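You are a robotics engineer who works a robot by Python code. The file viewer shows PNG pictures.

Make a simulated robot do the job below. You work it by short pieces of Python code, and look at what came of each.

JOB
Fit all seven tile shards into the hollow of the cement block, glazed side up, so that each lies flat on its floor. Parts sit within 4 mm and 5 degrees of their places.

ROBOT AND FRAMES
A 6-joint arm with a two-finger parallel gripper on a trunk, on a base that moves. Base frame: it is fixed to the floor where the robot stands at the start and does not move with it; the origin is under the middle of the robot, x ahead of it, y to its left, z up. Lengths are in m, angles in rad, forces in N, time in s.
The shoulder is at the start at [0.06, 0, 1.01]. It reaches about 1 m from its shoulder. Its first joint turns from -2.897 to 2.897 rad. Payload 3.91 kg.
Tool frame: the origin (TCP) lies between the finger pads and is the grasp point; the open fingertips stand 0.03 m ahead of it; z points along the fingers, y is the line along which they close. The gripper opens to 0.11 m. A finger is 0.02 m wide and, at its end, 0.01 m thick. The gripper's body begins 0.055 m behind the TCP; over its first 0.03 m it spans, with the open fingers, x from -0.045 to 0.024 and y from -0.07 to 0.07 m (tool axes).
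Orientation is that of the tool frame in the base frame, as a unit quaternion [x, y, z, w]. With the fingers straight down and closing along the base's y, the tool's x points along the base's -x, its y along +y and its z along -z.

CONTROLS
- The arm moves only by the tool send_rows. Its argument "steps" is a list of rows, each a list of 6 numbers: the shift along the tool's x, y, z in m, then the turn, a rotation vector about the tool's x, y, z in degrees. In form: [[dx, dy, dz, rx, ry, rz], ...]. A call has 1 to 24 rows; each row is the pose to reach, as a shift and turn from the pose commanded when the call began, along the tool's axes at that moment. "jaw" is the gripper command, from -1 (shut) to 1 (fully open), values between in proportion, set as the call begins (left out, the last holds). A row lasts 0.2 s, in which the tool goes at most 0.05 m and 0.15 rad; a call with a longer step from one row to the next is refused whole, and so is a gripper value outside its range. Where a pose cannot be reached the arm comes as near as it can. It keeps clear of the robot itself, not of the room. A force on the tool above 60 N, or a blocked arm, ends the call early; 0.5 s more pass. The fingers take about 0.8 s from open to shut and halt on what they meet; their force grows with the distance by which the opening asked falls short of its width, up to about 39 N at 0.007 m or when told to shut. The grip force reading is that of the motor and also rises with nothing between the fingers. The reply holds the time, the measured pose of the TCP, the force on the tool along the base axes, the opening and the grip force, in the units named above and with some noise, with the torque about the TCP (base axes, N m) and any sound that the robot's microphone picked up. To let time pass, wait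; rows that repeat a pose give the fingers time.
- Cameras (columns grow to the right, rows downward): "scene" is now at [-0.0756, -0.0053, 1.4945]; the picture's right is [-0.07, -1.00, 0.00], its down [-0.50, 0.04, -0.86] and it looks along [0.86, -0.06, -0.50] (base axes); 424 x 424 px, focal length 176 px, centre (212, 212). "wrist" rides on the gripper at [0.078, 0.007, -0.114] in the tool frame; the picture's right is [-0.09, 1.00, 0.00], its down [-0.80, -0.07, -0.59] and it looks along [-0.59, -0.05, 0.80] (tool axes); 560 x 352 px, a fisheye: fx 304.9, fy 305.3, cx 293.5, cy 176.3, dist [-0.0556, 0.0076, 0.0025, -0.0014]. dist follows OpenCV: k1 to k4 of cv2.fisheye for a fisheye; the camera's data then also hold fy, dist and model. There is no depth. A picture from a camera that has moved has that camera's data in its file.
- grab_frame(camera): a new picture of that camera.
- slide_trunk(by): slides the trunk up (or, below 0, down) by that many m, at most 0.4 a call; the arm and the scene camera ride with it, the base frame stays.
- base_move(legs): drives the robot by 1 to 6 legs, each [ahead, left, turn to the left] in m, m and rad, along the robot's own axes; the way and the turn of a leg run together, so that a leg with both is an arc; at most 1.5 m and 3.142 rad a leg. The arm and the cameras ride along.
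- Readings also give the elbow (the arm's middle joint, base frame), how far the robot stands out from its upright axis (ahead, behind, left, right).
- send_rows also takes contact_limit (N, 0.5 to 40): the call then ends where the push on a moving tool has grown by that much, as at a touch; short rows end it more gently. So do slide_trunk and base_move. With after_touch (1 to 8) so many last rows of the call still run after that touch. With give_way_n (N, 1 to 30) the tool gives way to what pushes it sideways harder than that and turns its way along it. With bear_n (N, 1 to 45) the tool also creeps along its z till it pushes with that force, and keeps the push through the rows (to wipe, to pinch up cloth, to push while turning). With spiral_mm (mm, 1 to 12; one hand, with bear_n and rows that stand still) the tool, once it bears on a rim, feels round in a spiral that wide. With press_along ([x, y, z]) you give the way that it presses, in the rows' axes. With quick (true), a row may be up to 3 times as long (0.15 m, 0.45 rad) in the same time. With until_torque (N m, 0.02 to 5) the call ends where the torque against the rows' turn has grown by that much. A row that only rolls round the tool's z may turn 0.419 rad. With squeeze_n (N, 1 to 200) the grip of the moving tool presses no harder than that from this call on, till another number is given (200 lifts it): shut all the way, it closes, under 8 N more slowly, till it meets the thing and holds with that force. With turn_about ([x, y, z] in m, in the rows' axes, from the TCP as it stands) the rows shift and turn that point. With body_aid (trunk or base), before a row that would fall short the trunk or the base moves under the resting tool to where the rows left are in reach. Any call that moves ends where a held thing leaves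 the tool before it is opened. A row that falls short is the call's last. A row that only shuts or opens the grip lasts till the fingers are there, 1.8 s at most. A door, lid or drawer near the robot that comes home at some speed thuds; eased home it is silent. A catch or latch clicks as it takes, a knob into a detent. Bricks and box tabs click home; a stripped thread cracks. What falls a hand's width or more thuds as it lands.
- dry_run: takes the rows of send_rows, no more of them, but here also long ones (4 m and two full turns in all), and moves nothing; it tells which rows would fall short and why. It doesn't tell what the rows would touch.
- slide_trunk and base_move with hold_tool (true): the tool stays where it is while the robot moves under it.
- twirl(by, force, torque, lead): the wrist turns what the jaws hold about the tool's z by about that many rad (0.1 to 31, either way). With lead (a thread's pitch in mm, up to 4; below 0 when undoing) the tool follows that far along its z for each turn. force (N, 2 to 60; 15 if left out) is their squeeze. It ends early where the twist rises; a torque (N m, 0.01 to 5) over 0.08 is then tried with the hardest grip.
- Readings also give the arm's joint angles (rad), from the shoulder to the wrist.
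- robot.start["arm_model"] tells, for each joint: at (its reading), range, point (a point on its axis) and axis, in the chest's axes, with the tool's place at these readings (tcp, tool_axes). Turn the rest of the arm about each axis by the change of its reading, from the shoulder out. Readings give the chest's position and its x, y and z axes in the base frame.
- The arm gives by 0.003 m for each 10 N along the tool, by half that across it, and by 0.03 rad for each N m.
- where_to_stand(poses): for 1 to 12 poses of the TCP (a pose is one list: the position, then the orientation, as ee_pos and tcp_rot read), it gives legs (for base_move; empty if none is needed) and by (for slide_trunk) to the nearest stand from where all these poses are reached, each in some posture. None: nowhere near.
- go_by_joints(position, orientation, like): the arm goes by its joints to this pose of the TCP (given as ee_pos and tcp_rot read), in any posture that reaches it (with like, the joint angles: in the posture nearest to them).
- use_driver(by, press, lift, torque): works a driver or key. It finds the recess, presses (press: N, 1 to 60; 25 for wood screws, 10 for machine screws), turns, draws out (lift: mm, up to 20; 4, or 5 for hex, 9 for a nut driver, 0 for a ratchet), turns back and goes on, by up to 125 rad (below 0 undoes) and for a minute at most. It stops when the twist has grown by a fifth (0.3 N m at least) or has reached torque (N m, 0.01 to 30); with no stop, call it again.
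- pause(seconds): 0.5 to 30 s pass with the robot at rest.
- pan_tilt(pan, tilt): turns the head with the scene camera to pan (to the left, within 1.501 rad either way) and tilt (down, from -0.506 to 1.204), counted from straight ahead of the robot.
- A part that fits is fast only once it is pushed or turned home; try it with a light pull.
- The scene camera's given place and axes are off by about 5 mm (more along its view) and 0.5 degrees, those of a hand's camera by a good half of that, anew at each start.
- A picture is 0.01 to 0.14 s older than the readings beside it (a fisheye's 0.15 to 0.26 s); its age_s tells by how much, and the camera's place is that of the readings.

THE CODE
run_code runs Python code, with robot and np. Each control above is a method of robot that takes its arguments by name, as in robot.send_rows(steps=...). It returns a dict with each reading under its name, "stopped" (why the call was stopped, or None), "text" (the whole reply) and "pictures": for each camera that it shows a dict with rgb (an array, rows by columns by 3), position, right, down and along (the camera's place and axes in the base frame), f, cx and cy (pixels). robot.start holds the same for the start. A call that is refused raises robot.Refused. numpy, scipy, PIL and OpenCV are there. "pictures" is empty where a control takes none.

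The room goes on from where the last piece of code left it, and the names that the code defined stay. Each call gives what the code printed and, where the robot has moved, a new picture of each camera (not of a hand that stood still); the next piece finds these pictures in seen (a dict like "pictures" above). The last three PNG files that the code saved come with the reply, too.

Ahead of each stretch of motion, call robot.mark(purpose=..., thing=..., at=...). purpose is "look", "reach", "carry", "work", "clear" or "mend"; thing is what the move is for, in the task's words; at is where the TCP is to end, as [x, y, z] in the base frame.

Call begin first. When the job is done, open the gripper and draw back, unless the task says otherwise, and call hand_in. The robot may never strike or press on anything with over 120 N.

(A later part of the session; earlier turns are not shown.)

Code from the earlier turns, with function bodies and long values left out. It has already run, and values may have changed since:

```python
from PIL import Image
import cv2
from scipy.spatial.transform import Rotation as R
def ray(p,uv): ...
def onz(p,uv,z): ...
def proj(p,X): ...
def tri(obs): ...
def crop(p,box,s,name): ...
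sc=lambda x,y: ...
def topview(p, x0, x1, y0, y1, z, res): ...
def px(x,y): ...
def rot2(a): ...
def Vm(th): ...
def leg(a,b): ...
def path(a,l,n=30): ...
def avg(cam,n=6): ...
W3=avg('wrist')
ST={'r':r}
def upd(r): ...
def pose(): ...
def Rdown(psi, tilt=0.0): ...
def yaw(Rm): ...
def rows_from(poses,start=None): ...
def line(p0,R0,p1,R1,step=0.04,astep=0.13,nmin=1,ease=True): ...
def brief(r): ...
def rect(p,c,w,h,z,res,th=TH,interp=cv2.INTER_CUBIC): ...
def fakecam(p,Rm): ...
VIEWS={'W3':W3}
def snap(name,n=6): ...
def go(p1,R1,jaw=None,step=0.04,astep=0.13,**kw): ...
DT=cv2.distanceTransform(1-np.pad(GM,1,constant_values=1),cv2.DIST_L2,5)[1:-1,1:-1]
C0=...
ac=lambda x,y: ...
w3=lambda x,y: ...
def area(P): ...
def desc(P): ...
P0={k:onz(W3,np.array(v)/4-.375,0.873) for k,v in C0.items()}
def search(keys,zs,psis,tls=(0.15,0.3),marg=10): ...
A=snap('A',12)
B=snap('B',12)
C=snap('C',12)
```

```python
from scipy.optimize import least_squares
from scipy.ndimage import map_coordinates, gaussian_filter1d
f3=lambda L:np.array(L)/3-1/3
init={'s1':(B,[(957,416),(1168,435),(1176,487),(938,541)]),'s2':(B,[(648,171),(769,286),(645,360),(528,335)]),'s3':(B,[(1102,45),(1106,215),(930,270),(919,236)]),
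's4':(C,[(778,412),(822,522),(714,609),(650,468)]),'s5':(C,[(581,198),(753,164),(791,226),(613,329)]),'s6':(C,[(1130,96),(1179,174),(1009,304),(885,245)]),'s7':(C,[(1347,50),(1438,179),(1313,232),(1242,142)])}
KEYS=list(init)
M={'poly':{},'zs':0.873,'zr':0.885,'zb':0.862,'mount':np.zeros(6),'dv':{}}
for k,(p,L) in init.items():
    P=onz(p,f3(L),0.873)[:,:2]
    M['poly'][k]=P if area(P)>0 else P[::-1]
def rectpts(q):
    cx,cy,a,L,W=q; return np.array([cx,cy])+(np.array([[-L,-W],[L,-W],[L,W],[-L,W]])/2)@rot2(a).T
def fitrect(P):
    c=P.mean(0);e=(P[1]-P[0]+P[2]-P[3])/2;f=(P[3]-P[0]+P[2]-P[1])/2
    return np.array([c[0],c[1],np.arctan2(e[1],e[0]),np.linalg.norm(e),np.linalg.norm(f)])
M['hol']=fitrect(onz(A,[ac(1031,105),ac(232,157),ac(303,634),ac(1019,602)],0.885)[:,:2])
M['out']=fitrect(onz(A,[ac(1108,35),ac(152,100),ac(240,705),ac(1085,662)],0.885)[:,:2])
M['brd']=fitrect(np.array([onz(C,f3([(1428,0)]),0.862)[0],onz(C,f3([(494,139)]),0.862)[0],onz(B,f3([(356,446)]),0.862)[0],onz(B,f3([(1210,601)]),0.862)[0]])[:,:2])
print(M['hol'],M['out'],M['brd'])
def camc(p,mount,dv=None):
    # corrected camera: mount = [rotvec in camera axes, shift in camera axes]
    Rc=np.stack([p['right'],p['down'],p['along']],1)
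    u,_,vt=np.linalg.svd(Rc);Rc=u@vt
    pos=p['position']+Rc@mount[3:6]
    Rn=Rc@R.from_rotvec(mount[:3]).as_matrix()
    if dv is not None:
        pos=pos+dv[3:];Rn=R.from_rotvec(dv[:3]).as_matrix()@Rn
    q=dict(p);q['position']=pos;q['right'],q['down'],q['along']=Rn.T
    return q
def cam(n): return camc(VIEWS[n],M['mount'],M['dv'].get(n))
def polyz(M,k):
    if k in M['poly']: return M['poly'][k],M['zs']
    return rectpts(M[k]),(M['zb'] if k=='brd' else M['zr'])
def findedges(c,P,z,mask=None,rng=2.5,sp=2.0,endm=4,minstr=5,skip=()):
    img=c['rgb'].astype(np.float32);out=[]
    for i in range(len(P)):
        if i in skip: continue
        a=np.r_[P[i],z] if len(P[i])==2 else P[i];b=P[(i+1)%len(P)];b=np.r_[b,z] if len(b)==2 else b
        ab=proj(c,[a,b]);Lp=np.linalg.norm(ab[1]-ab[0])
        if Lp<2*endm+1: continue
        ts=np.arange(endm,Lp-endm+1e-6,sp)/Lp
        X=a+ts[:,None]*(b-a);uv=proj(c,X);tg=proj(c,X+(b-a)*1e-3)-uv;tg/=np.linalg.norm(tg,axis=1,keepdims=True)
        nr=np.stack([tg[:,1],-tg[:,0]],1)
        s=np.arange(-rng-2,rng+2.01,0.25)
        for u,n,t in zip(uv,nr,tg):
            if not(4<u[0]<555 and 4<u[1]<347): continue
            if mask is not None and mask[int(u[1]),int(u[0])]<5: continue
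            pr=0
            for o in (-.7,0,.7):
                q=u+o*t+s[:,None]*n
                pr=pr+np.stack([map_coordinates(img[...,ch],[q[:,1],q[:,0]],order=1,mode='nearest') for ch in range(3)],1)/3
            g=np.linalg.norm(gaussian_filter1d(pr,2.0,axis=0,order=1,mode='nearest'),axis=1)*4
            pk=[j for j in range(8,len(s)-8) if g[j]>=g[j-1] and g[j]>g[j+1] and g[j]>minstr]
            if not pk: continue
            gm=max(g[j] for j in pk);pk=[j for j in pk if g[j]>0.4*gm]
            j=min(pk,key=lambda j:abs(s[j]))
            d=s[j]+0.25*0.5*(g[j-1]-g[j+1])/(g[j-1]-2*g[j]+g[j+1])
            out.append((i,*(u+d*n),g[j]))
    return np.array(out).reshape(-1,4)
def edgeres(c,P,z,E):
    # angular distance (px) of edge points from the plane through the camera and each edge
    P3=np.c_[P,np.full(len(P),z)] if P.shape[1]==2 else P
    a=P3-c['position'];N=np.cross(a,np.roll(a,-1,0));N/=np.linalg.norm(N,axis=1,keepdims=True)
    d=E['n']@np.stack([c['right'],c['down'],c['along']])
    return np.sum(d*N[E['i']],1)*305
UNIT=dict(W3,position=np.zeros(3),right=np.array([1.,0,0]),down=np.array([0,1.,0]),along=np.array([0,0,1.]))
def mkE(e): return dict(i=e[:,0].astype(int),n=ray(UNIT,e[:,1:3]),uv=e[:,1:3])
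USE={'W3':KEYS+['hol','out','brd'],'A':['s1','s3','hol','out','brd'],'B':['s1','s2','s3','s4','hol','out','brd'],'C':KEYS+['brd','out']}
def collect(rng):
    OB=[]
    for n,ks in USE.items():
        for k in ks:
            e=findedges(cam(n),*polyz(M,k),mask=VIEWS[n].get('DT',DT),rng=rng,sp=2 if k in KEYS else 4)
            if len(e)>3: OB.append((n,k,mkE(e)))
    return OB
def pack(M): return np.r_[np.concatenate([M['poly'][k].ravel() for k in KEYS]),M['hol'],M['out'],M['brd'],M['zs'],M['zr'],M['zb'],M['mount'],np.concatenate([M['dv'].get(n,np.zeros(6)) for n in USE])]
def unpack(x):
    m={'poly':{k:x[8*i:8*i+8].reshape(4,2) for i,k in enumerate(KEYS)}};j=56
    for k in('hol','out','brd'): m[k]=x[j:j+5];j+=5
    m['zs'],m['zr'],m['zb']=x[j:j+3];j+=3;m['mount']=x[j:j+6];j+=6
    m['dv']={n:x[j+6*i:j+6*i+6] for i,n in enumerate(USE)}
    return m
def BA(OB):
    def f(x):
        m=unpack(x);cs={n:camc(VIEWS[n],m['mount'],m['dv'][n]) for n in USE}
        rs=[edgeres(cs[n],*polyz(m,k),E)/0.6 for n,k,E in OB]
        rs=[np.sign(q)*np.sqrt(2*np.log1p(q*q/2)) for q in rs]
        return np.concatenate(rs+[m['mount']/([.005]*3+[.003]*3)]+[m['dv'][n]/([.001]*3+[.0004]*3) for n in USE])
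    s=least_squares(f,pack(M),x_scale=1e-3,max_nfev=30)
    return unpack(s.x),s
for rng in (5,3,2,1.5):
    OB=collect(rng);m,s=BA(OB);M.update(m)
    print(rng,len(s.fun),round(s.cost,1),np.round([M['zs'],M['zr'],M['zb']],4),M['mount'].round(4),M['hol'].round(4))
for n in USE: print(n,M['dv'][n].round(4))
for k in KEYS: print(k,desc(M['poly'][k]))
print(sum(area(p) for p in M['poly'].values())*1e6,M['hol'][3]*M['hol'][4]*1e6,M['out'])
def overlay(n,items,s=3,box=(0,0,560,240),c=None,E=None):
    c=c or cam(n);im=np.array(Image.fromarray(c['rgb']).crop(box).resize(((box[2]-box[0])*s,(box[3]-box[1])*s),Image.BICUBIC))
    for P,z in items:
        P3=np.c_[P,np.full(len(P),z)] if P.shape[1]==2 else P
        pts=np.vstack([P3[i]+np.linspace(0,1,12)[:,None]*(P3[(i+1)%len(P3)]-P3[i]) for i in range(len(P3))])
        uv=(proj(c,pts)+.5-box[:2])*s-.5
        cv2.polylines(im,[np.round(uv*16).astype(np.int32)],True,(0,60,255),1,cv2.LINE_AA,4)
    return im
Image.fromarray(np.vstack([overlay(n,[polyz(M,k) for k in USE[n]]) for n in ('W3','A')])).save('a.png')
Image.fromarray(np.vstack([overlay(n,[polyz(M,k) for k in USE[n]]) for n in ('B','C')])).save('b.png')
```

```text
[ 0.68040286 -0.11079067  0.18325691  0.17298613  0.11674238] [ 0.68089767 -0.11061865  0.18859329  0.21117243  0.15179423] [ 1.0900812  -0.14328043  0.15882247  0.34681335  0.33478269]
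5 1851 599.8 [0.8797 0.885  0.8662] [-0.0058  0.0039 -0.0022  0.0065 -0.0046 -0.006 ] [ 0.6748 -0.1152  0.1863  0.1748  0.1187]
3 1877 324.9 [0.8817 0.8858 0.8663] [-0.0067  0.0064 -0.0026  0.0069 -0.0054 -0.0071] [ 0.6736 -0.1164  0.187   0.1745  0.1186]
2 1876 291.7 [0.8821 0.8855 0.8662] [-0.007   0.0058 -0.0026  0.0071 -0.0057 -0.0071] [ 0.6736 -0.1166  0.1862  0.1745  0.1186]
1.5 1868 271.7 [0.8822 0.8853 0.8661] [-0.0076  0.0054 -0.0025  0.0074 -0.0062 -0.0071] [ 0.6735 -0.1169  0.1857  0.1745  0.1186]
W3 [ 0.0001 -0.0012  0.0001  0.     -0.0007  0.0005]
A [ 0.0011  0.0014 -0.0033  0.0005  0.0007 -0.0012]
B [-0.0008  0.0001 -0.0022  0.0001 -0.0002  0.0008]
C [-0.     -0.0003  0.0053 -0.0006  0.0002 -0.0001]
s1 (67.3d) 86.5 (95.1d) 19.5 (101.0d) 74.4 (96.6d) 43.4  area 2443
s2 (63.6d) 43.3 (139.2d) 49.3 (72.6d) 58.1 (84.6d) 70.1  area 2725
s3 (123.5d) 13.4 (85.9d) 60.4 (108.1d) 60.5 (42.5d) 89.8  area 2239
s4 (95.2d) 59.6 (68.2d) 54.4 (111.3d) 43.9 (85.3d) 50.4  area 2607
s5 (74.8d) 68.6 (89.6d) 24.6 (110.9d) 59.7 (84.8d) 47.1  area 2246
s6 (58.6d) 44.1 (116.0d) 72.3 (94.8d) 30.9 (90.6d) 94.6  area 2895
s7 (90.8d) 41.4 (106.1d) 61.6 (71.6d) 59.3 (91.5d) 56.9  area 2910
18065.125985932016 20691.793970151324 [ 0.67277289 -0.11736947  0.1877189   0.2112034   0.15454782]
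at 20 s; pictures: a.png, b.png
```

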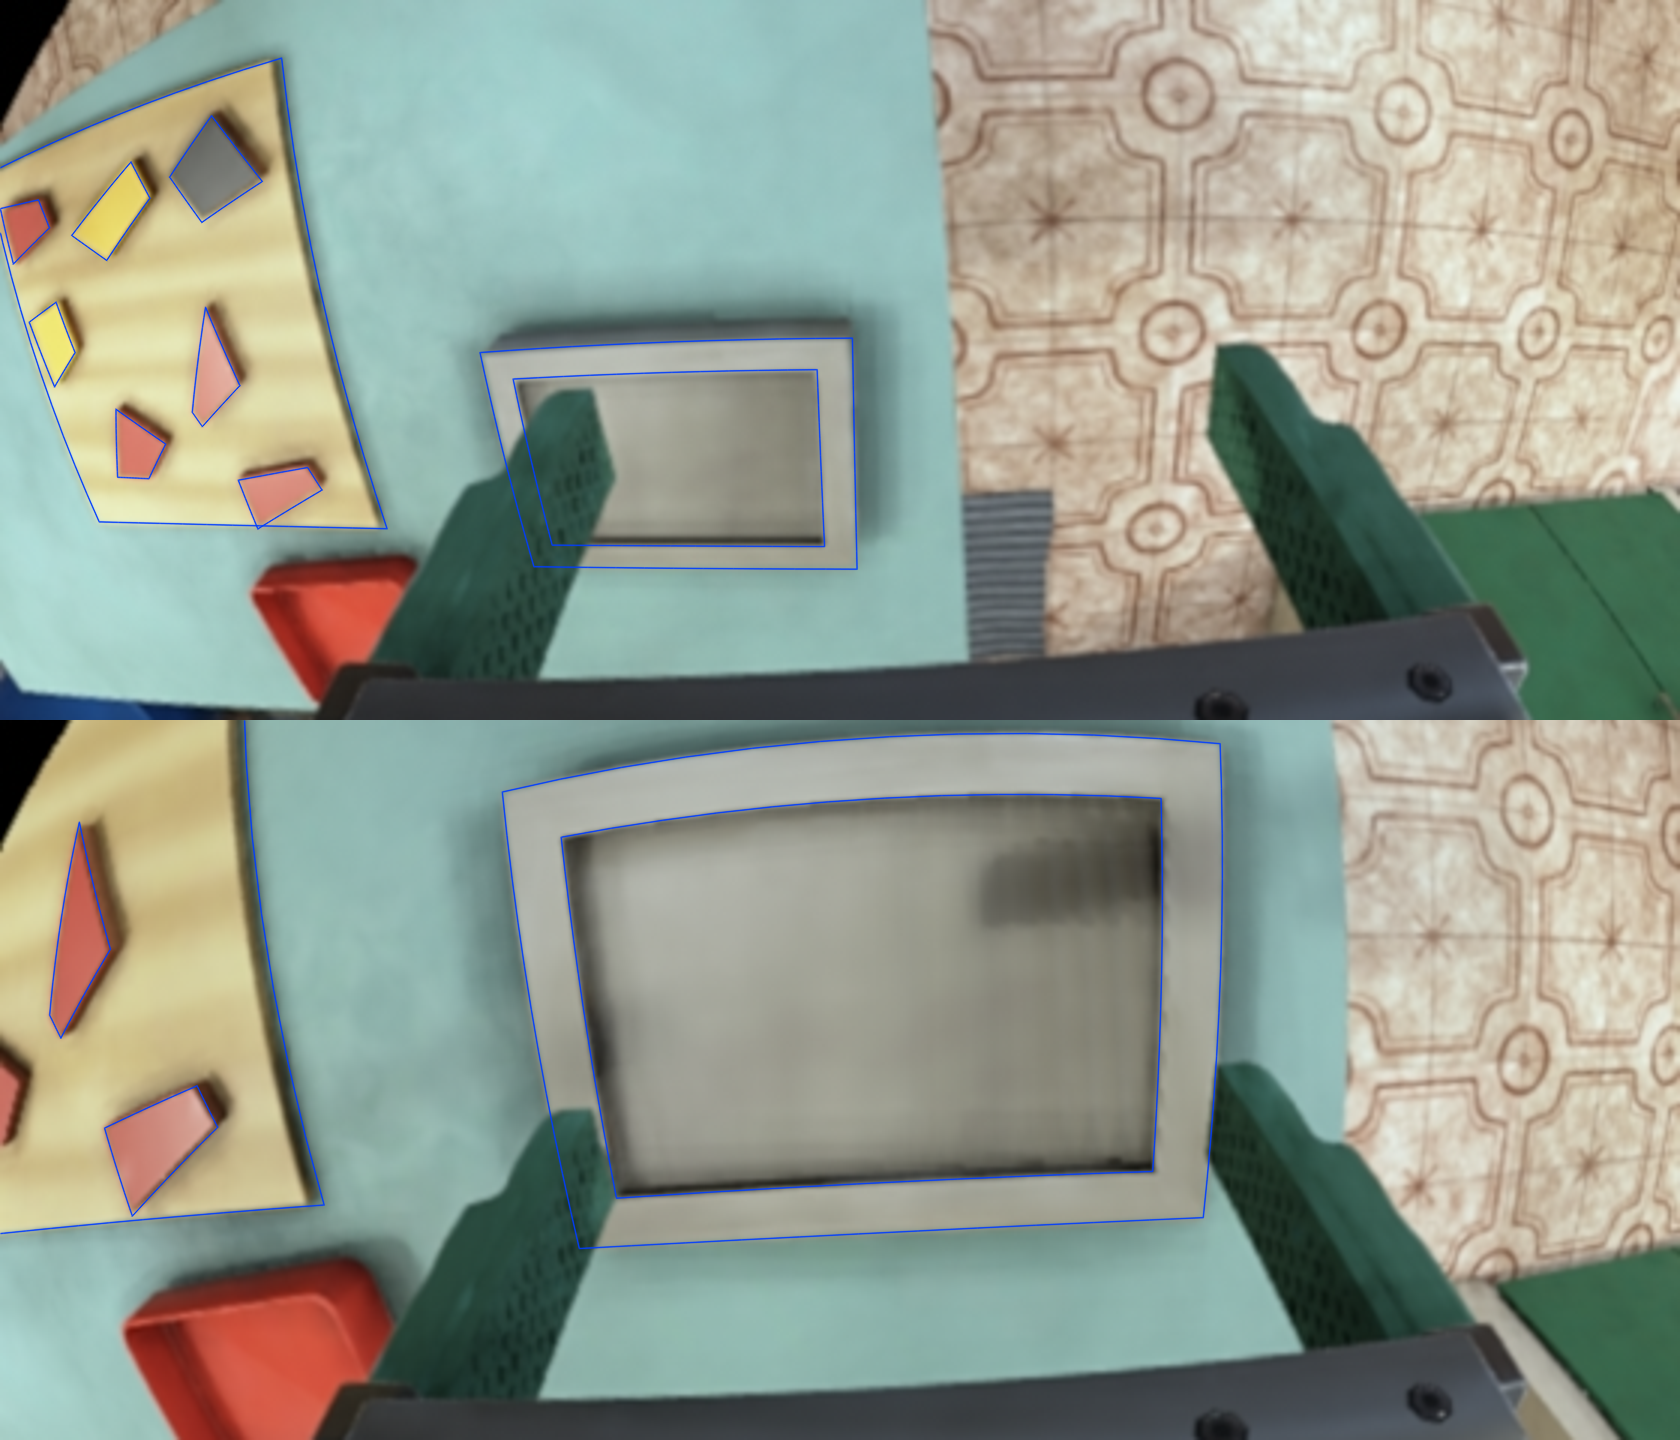

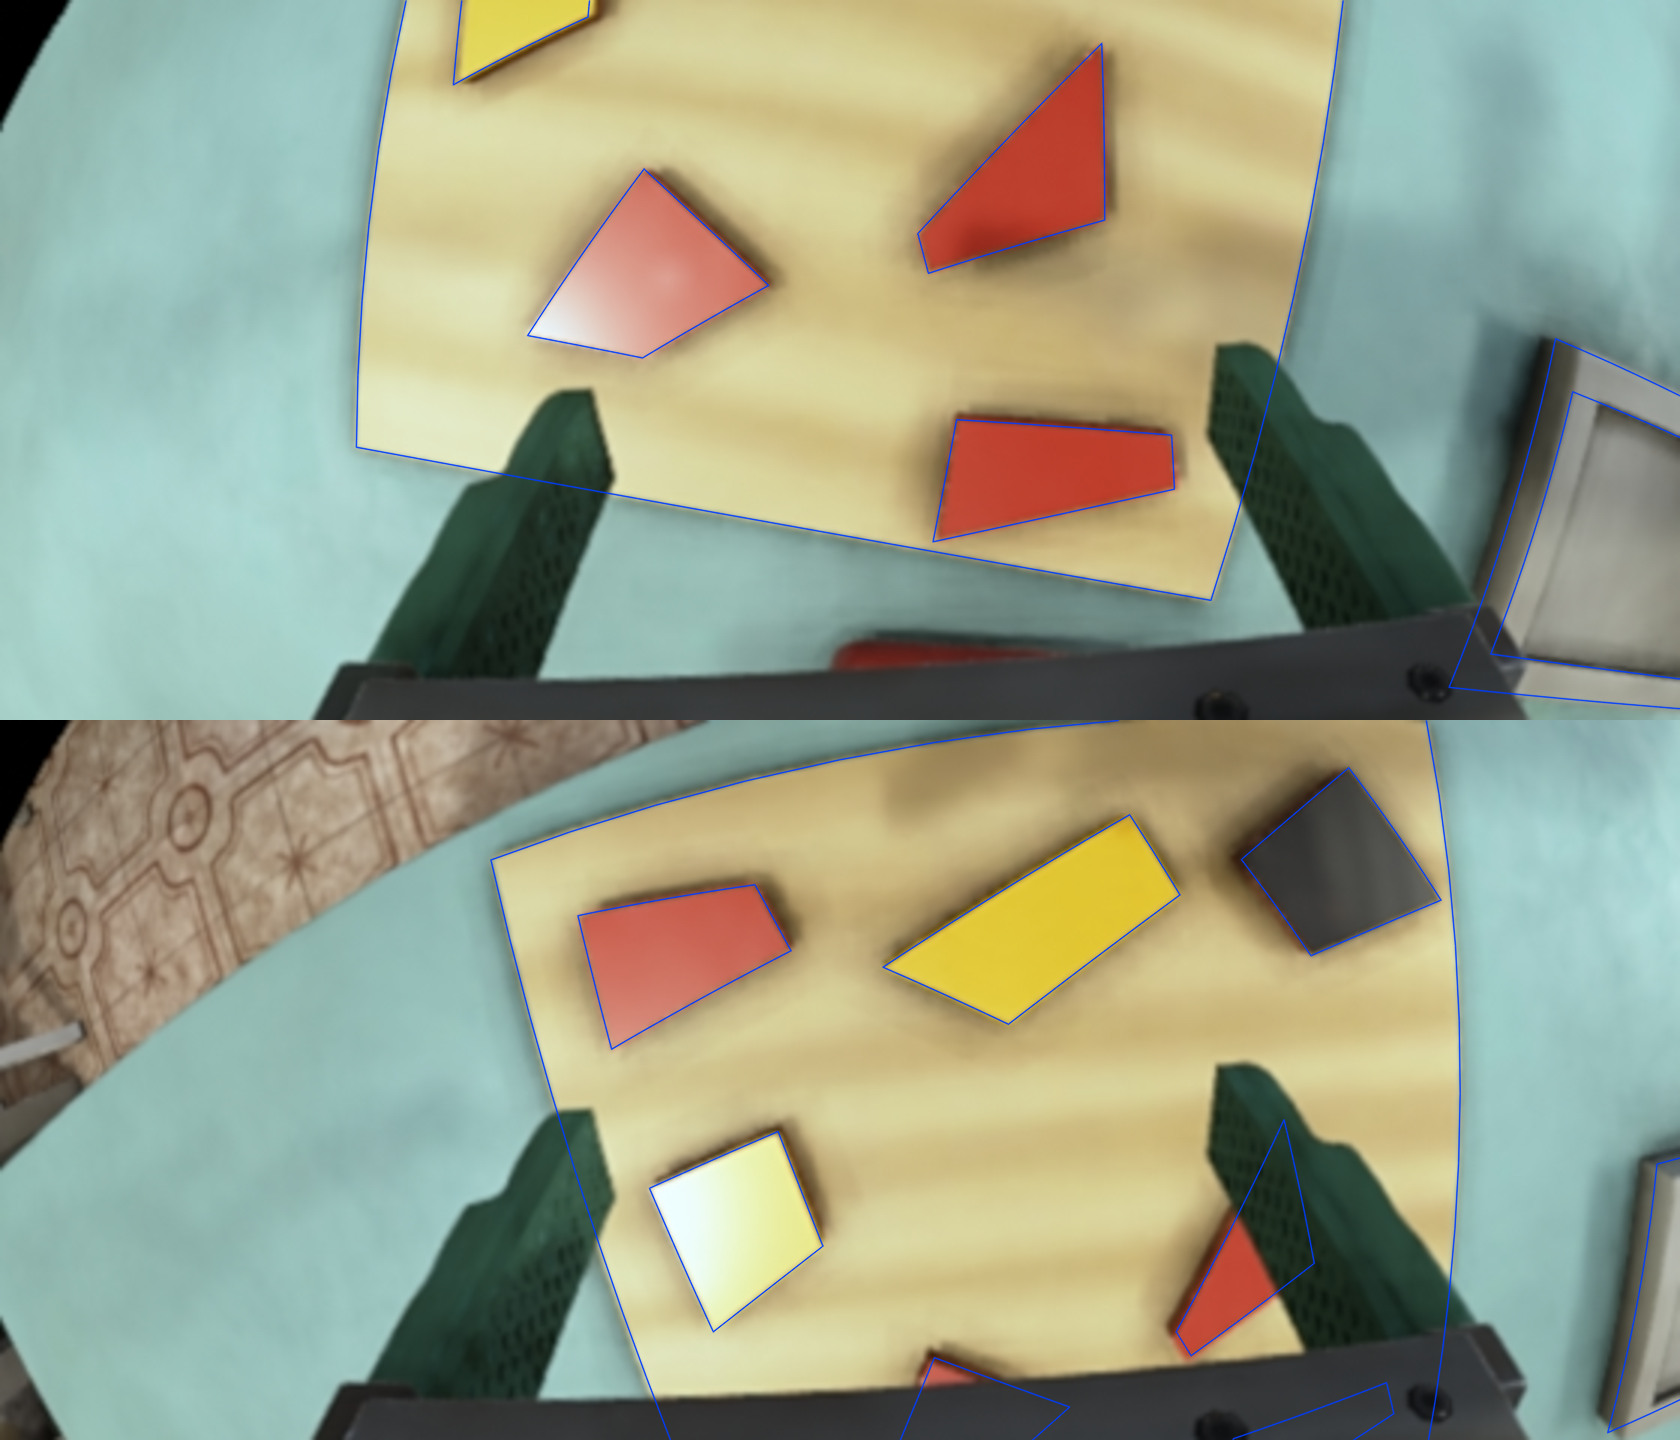

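```python
def zoomv(p,box,s): return np.array(Image.fromarray(p['rgb']).crop(box).resize(((box[2]-box[0])*s,(box[3]-box[1])*s),Image.NEAREST))
Image.fromarray(np.vstack([np.hstack([zoomv(C,(400,5,490,85),8),zoomv(C,(185,40,275,120),8)]),np.hstack([zoomv(A,(10,100,100,180),8),zoomv(B,(305,120,395,200),8)])])).save('a.png')
Image.fromarray(np.hstack([zoomv(B,(480,100,560,240),7),zoomv(A,(160,10,240,150),7)])).save('b.png')
for n,p in VIEWS.items():
    p0,R0=p['tcp'];print(n,R0.inv().apply(p['position']-p0).round(4),[np.round(R0.inv().apply(p[k]),4) for k in('right','along')])
```

```text
W3 [ 0.0786  0.0076 -0.1129] [array([-0.0862,  0.9963,  0.0022]), array([-0.5923, -0.0531,  0.8039])]
A [ 0.0773  0.0074 -0.1143] [array([-0.0881,  0.9961,  0.0014]), array([-0.5902, -0.0534,  0.8054])]
B [ 0.0773  0.01   -0.1125] [array([-9.130e-02,  9.958e-01, -9.000e-04]), array([-0.5935, -0.0537,  0.803 ])]
C [ 0.0774  0.0076 -0.1114] [array([-0.0898,  0.996 ,  0.0016]), array([-0.5918, -0.0545,  0.8044])]
at 20 s; pictures: a.png, b.png
```

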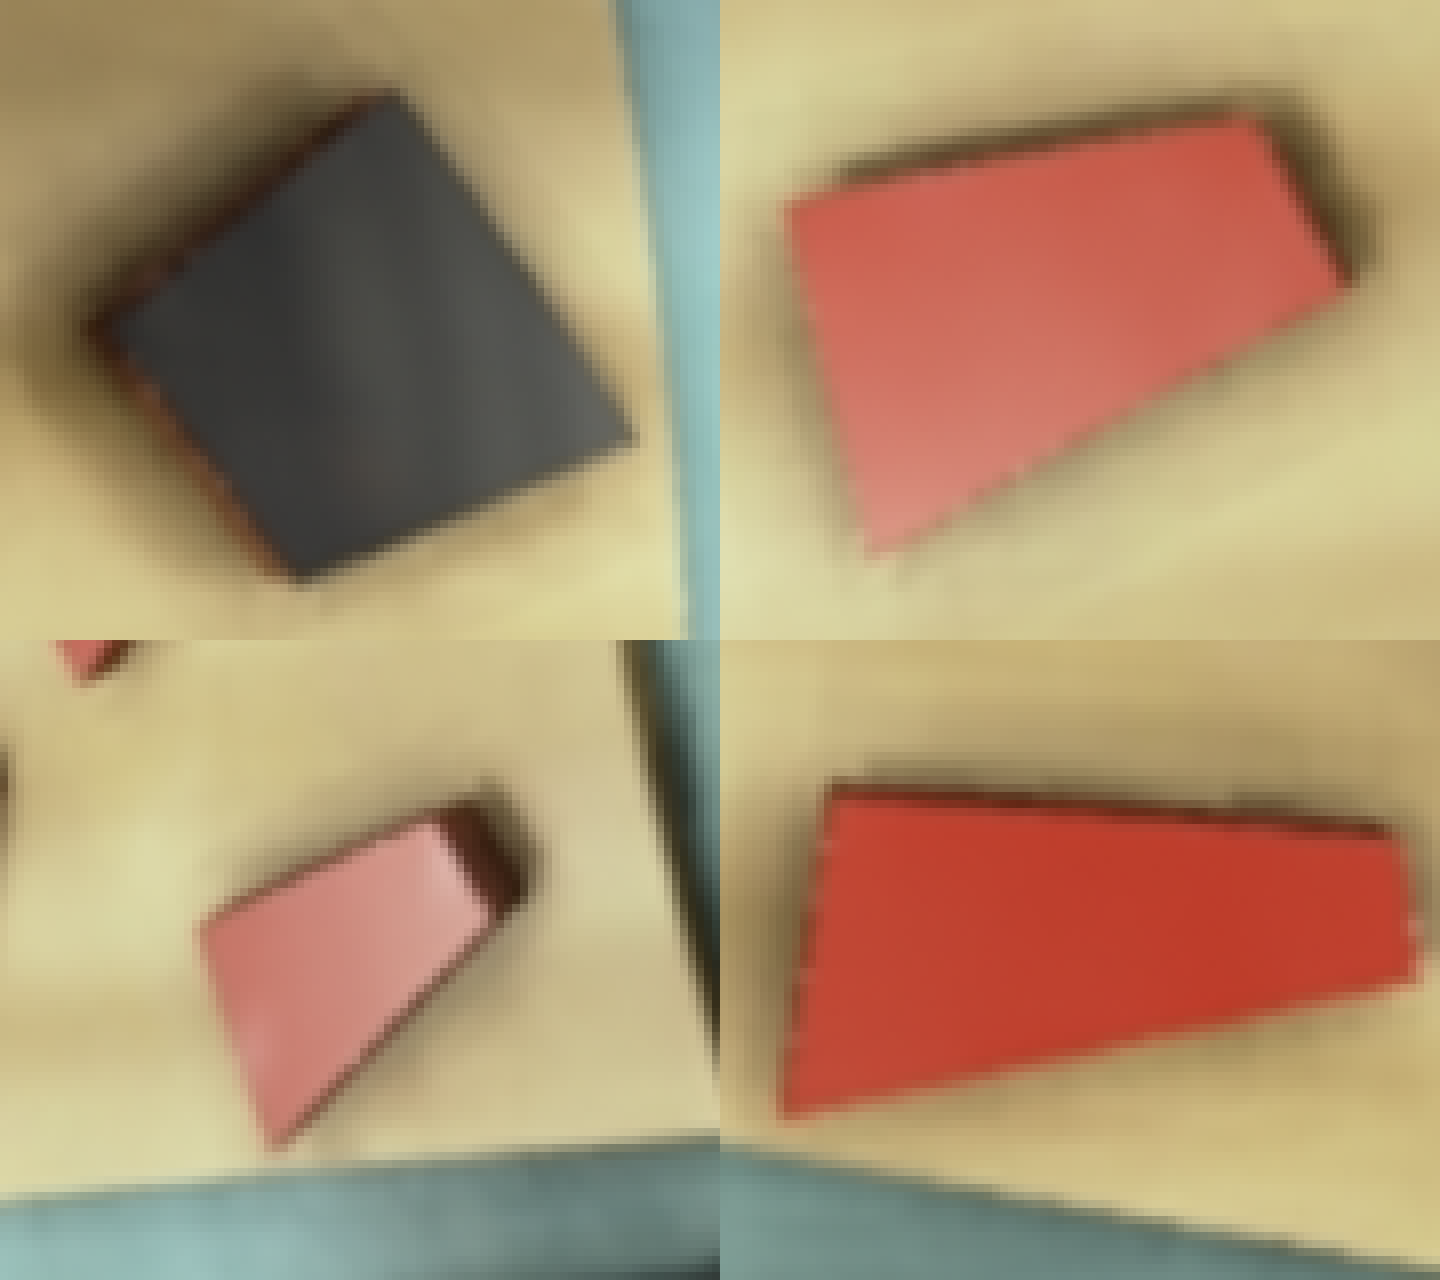

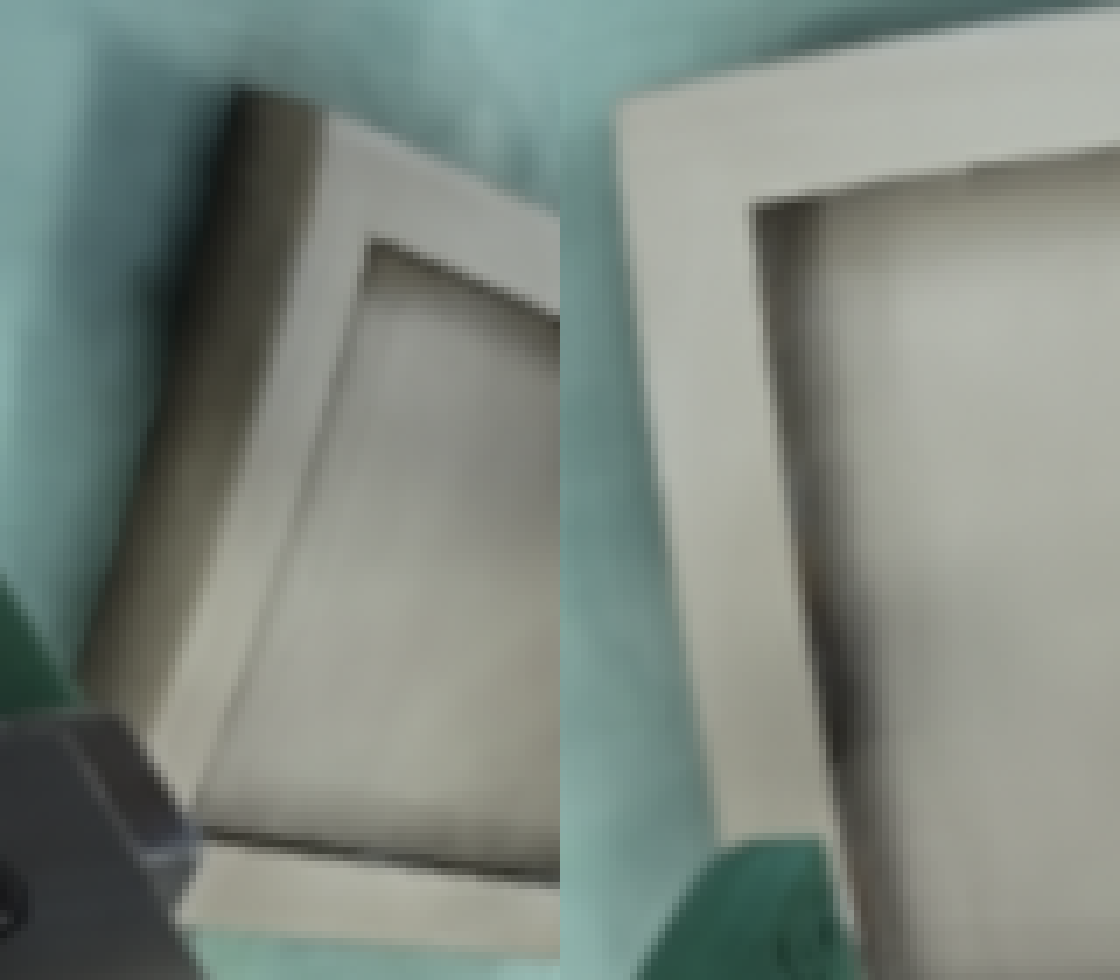

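```python
print(ST['r']['ee_pos'],ST['r']['tcp_rot'],ST['r']['pictures'].keys())
for p in (ST['r']['pictures'].get('wrist'),C,seen['wrist']):
    if p: print(p['position'],p['right'],p['along'])
r=upd(robot.pause(seconds=0.5));print(r['text'])
p=robot.grab_frame(camera='wrist')['pictures']['wrist'];print(p['position'],p['right'],p['along'])
p0,R0=pose();print(R0.inv().apply(p['position']-p0).round(4),[np.round(R0.inv().apply(p[k]),4) for k in('right','down','along')])
```

```text
[1.1538, -0.2103, 1.0423] [0.719, -0.687, 0.076, 0.077] dict_keys([])
[ 1.1493 -0.2622  1.1678] [-0.999   0.0426 -0.0146] [ 0.0306  0.4068 -0.9131]
[ 1.1493 -0.2622  1.1678] [-0.999   0.0426 -0.0146] [ 0.0306  0.4068 -0.9131]
t: 20.8
ee_pos: [1.1533, -0.2098, 1.0423]
tcp_rot: [0.719, -0.687, 0.078, 0.077]
contact_force: [-0.8, -0.5, 0.2]
mean force: [0.1, -0.31, -0.08]
ft_torque: [0.0, 0.0, 0.03]
width: 0.1097
gripper_force: 0.0
joint angles: [0.403, 0.557, 0.0, 1.337, -0.037, 1.463, -0.175]
elbow: [1.0453, -0.4789, 1.4005]
trunk travel left (down, up): [-0.425, 0.115]
robot x, y, heading: [1.035, -0.7173, 1.844]
stands out: [0.581, 0.28, 0.28, 0.325]
chest position: [1.035, -0.7212, 1.0091]
chest axes: [[-0.2652, 0.9642, -0.001], [-0.9642, -0.2652, 0.0007], [0.0004, 0.0011, 1.0]]
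head pan, tilt: [-0.002, 0.801]
[ 1.1498 -0.2622  1.1674] [-0.9991  0.0407 -0.0137] [ 0.0291  0.4058 -0.9135]
[ 0.0782  0.0063 -0.1107] [array([-0.0874,  0.9962, -0.0018]), array([-0.8002, -0.0712, -0.5954]), array([-0.5933, -0.0506,  0.8034])]
at 21 s; pictures: scene, wrist
```

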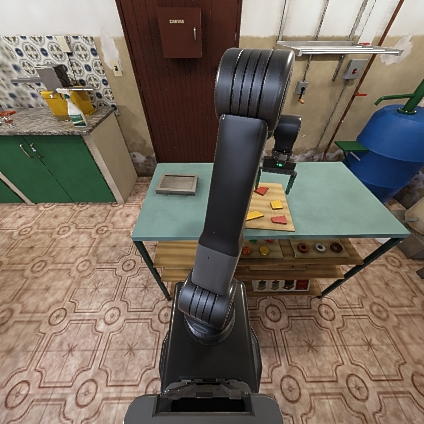

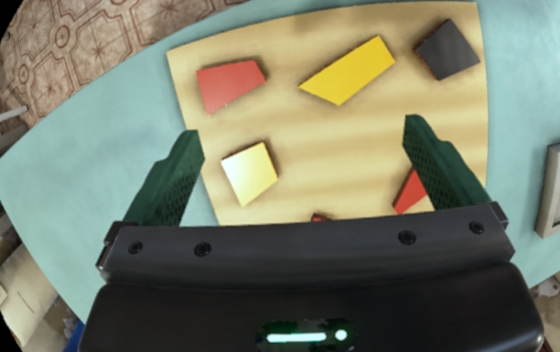

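```python
C2=snap('C2',12)
def findedges(c,P,z,mask=None,rng=2.5,sp=2.0,endm=4,minstr=4,skip=(),side=1,frac=0.3):
    # side=1: the clean face is inside the polygon (take the innermost edge); -1: outside
    img=c['rgb'].astype(np.float32);out=[]
    P3=np.c_[P,np.full(len(P),z)] if P.shape[1]==2 else P
    sg=np.sign(area(proj(c,P3)))*side
    s=np.arange(-rng-2,rng+2.01,0.25)
    for i in range(len(P3)):
        if i in skip: continue
        a=P3[i];b=P3[(i+1)%len(P3)]
        ab=proj(c,[a,b]);Lp=np.linalg.norm(ab[1]-ab[0])
        if Lp<2*endm+1: continue
        ts=np.arange(endm,Lp-endm+1e-6,sp)/Lp
        X=a+ts[:,None]*(b-a);uv=proj(c,X);tg=proj(c,X+(b-a)*1e-3)-uv;tg/=np.linalg.norm(tg,axis=1,keepdims=True)
        nr=sg*np.stack([tg[:,1],-tg[:,0]],1)
        for u,n,t in zip(uv,nr,tg):
            if not(4<u[0]<555 and 4<u[1]<347): continue
            if mask is not None and mask[int(u[1]),int(u[0])]<5: continue
            q=u+np.array([-.7,0,.7])[:,None,None]*t+s[None,:,None]*n
            pr=np.stack([map_coordinates(img[...,ch],[q[...,1],q[...,0]],order=1,mode='nearest').mean(0) for ch in range(3)],1)
            g=np.linalg.norm(gaussian_filter1d(pr,1.6,axis=0,order=1,mode='nearest'),axis=1)*4
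            pk=[j for j in range(8,len(s)-8) if g[j]>=g[j-1] and g[j]>g[j+1] and g[j]>minstr]
            if not pk: continue
            gm=g[4:-4].max();pk=[j for j in pk if g[j]>frac*gm]
            if not pk: continue
            j=pk[0]
            d=s[j]+0.25*0.5*(g[j-1]-g[j+1])/(g[j-1]-2*g[j]+g[j+1])
            out.append((i,*(u+d*n),g[j]))
    return np.array(out).reshape(-1,4)
USE={'W3':KEYS+['hol','out','brd'],'A':['s1','s3','hol','out','brd'],'B':['s1','s2','s3','s4','hol','out','brd'],'C':KEYS+['brd'],'C2':KEYS+['brd']}
LOOSE={'W3':3,'A':4,'B':4,'C':4}
def collect(rng,use=None):
    OB=[]
    for n,ks in (use or USE).items():
        for k in ks:
            e=findedges(cam(n),*polyz(M,k),mask=VIEWS[n].get('DT',DT),rng=rng,sp=2 if k in KEYS else 4,side=-1 if k=='hol' else 1)
            if len(e)>3: OB.append((n,k,mkE(e)))
    return OB
def BA(OB):
    def f(x):
        m=unpack(x);cs={n:camc(VIEWS[n],m['mount'],m['dv'][n]) for n in USE}
        rs=[edgeres(cs[n],*polyz(m,k),E)/0.8 for n,k,E in OB]
        rs=[np.sign(q)*np.sqrt(np.log1p(q*q*4)/4) for q in rs]
        return np.concatenate(rs+[m['mount']/([.005]*3+[.003]*3)]+[m['dv'][n]/([.0015]*3+[.0008]*3)/LOOSE.get(n,1) for n in USE])
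    s=least_squares(f,pack(M),x_scale=1e-3,max_nfev=40)
    return unpack(s.x),s
# restart from the hand-picked corners
M={'poly':{},'zs':0.875,'zr':0.885,'zb':0.864,'mount':np.zeros(6),'dv':{n:np.zeros(6) for n in USE}}
for k,(p,L) in init.items():
    P=onz(p,f3(L),0.875)[:,:2]; M['poly'][k]=P if area(P)>0 else P[::-1]
M['hol']=fitrect(onz(A,[ac(1031,105),ac(232,157),ac(303,634),ac(1019,602)],0.885)[:,:2])
M['out']=np.r_[M['hol'][:3],M['hol'][3:]+0.036]
M['brd']=fitrect(np.array([onz(C,f3([(1428,0)]),0.864)[0],onz(C,f3([(494,139)]),0.864)[0],onz(B,f3([(356,446)]),0.864)[0],onz(B,f3([(1210,601)]),0.864)[0]])[:,:2])
# point fit first
PT=[]
def addpts(n,k,uvs):
    P,z=polyz(M,k);pr=proj(VIEWS[n],np.c_[P,np.full(4,z)])
    for uv in uvs: PT.append((n,k,int(np.argmin(np.linalg.norm(pr-uv,axis=1))),np.array(uv,float)))
for k,(p,L) in init.items(): addpts('B' if p is B else 'C',k,f3(L))
for k in C0: addpts('W3',k,[w3(*u) for u in C0[k]])
addpts('A','hol',[ac(1031,105),ac(232,157),ac(303,634),ac(1019,602)]);addpts('A','out',[ac(1108,35),ac(152,100),ac(1085,662)])
addpts('W3','hol',[w3(692,510),w3(1087,495),w3(1098,725)]);addpts('W3','out',[w3(645,472),w3(1133,450),w3(1141,752)])
addpts('B','hol',[(480+367/7-.5,100+238/7-.5)]);addpts('B','out',[(480+325/7-.5,100+108/7-.5)])
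addpts('B','s4',f3([(461,80),(594,12)]));addpts('C','s3',f3([(1172,613),(1187,640)]));addpts('C','s2',f3([(930,637)]))
a5=lambda L:np.array(L)/5-.4
addpts('A','s1',a5([(176,683),(323,608),(358,675),(220,818)]));addpts('A','s3',a5([(131,182),(181,388),(100,525),(84,497)]))
addpts('A','brd',a5([(510,806)]));addpts('B','brd',f3([(356,446),(1210,601)]));addpts('C','brd',f3([(494,139),(1428,0)]));addpts('W3','brd',[w3(362,80),w3(502,703),w3(130,697)])
sh=cv2.phaseCorrelate(C['rgb'][:110,160:500].mean(2),C2['rgb'][:110,160:500].mean(2))[0];print(sh)
for n,k,i,uv in list(PT):
    if n=='C': PT.append(('C2',k,i,uv+sh))
def f(x):
    m=unpack(x);cs={n:camc(VIEWS[n],m['mount'],m['dv'][n]) for n in USE}
    rs=[(proj(cs[n],np.r_[polyz(m,k)[0][i],polyz(m,k)[1]])[0]-uv)/0.8 for n,k,i,uv in PT]
    return np.concatenate(rs+[m['mount']/([.005]*3+[.003]*3)]+[m['dv'][n]/([.0015]*3+[.0008]*3)/LOOSE.get(n,1) for n in USE])
s=least_squares(f,pack(M),x_scale=1e-3);M.update(unpack(s.x));print(s.cost,len(s.fun),np.round([M['zs'],M['zr'],M['zb']],4),M['mount'].round(4))
for rng in (2.5,2,1.5):
    OB=collect(rng);m,s=BA(OB);M.update(m)
    print(rng,len(s.fun),round(s.cost,1),np.round([M['zs'],M['zr'],M['zb']],4),M['mount'].round(4),M['hol'].round(4))
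for n in USE: print(n,M['dv'][n].round(4))
for k in KEYS: print(k,desc(M['poly'][k]))
print(sum(area(p) for p in M['poly'].values())*1e6,M['hol'][3]*M['hol'][4]*1e6,M['out'])
Image.fromarray(np.vstack([overlay(n,[polyz(M,k) for k in USE[n]]) for n in ('W3','A')])).save('a.png')
Image.fromarray(np.vstack([overlay(n,[polyz(M,k) for k in USE[n]]) for n in ('B','C2')])).save('b.png')
```

```text
(0.021262131116060345, 0.25588120696978933)
26.199211081939662 262 [0.8767 0.8872 0.8673] [-0.0059 -0.0012 -0.0033  0.0004 -0.0014 -0.0002]
2.5 2179 91.6 [0.8776 0.8887 0.8663] [-0.0033  0.0003 -0.0033  0.0002 -0.0011  0.0002] [ 0.6795 -0.1119  0.185   0.1698  0.1154]
2 2214 91.1 [0.8779 0.8888 0.8665] [-0.0026  0.0006 -0.0041  0.0001 -0.001   0.0004] [ 0.6797 -0.1115  0.1845  0.1697  0.1153]
1.5 2220 91.9 [0.8781 0.8888 0.8665] [-0.0023  0.0006 -0.0042  0.0001 -0.001   0.0004] [ 0.6798 -0.1113  0.1843  0.1698  0.1153]
W3 [ 0.0015  0.0022 -0.0055 -0.0005  0.0016  0.0004]
A [ 0.0027  0.0036 -0.0046 -0.0006 -0.0004 -0.0004]
B [ 0.0001  0.0004 -0.0047  0.0033 -0.0013 -0.0002]
C [-0.0008  0.0007  0.0068 -0.0015  0.0022 -0.0008]
C2 [-0.0002 -0.0004  0.0012 -0.     -0.0002  0.    ]
s1 (69.1d) 85.0 (91.7d) 18.8 (104.6d) 73.4 (94.5d) 42.2  area 2346
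s2 (63.5d) 43.1 (139.2d) 49.1 (72.6d) 57.8 (84.7d) 69.8  area 2700
s3 (123.6d) 13.0 (86.0d) 59.9 (108.2d) 60.1 (42.3d) 89.4  area 2195
s4 (94.2d) 58.4 (69.5d) 53.4 (110.9d) 43.4 (85.4d) 50.4  area 2552
s5 (75.6d) 67.8 (89.2d) 24.8 (111.3d) 59.4 (84.0d) 47.1  area 2231
s6 (58.8d) 43.9 (116.0d) 71.9 (94.6d) 31.0 (90.6d) 93.9  area 2873
s7 (90.6d) 41.1 (106.1d) 61.1 (71.7d) 58.7 (91.5d) 56.5  area 2866
17763.79431522776 19579.481189844297 [ 0.67915348 -0.1118137   0.18571521  0.20585326  0.15039294]
at 21 s; pictures: a.png, b.png
```

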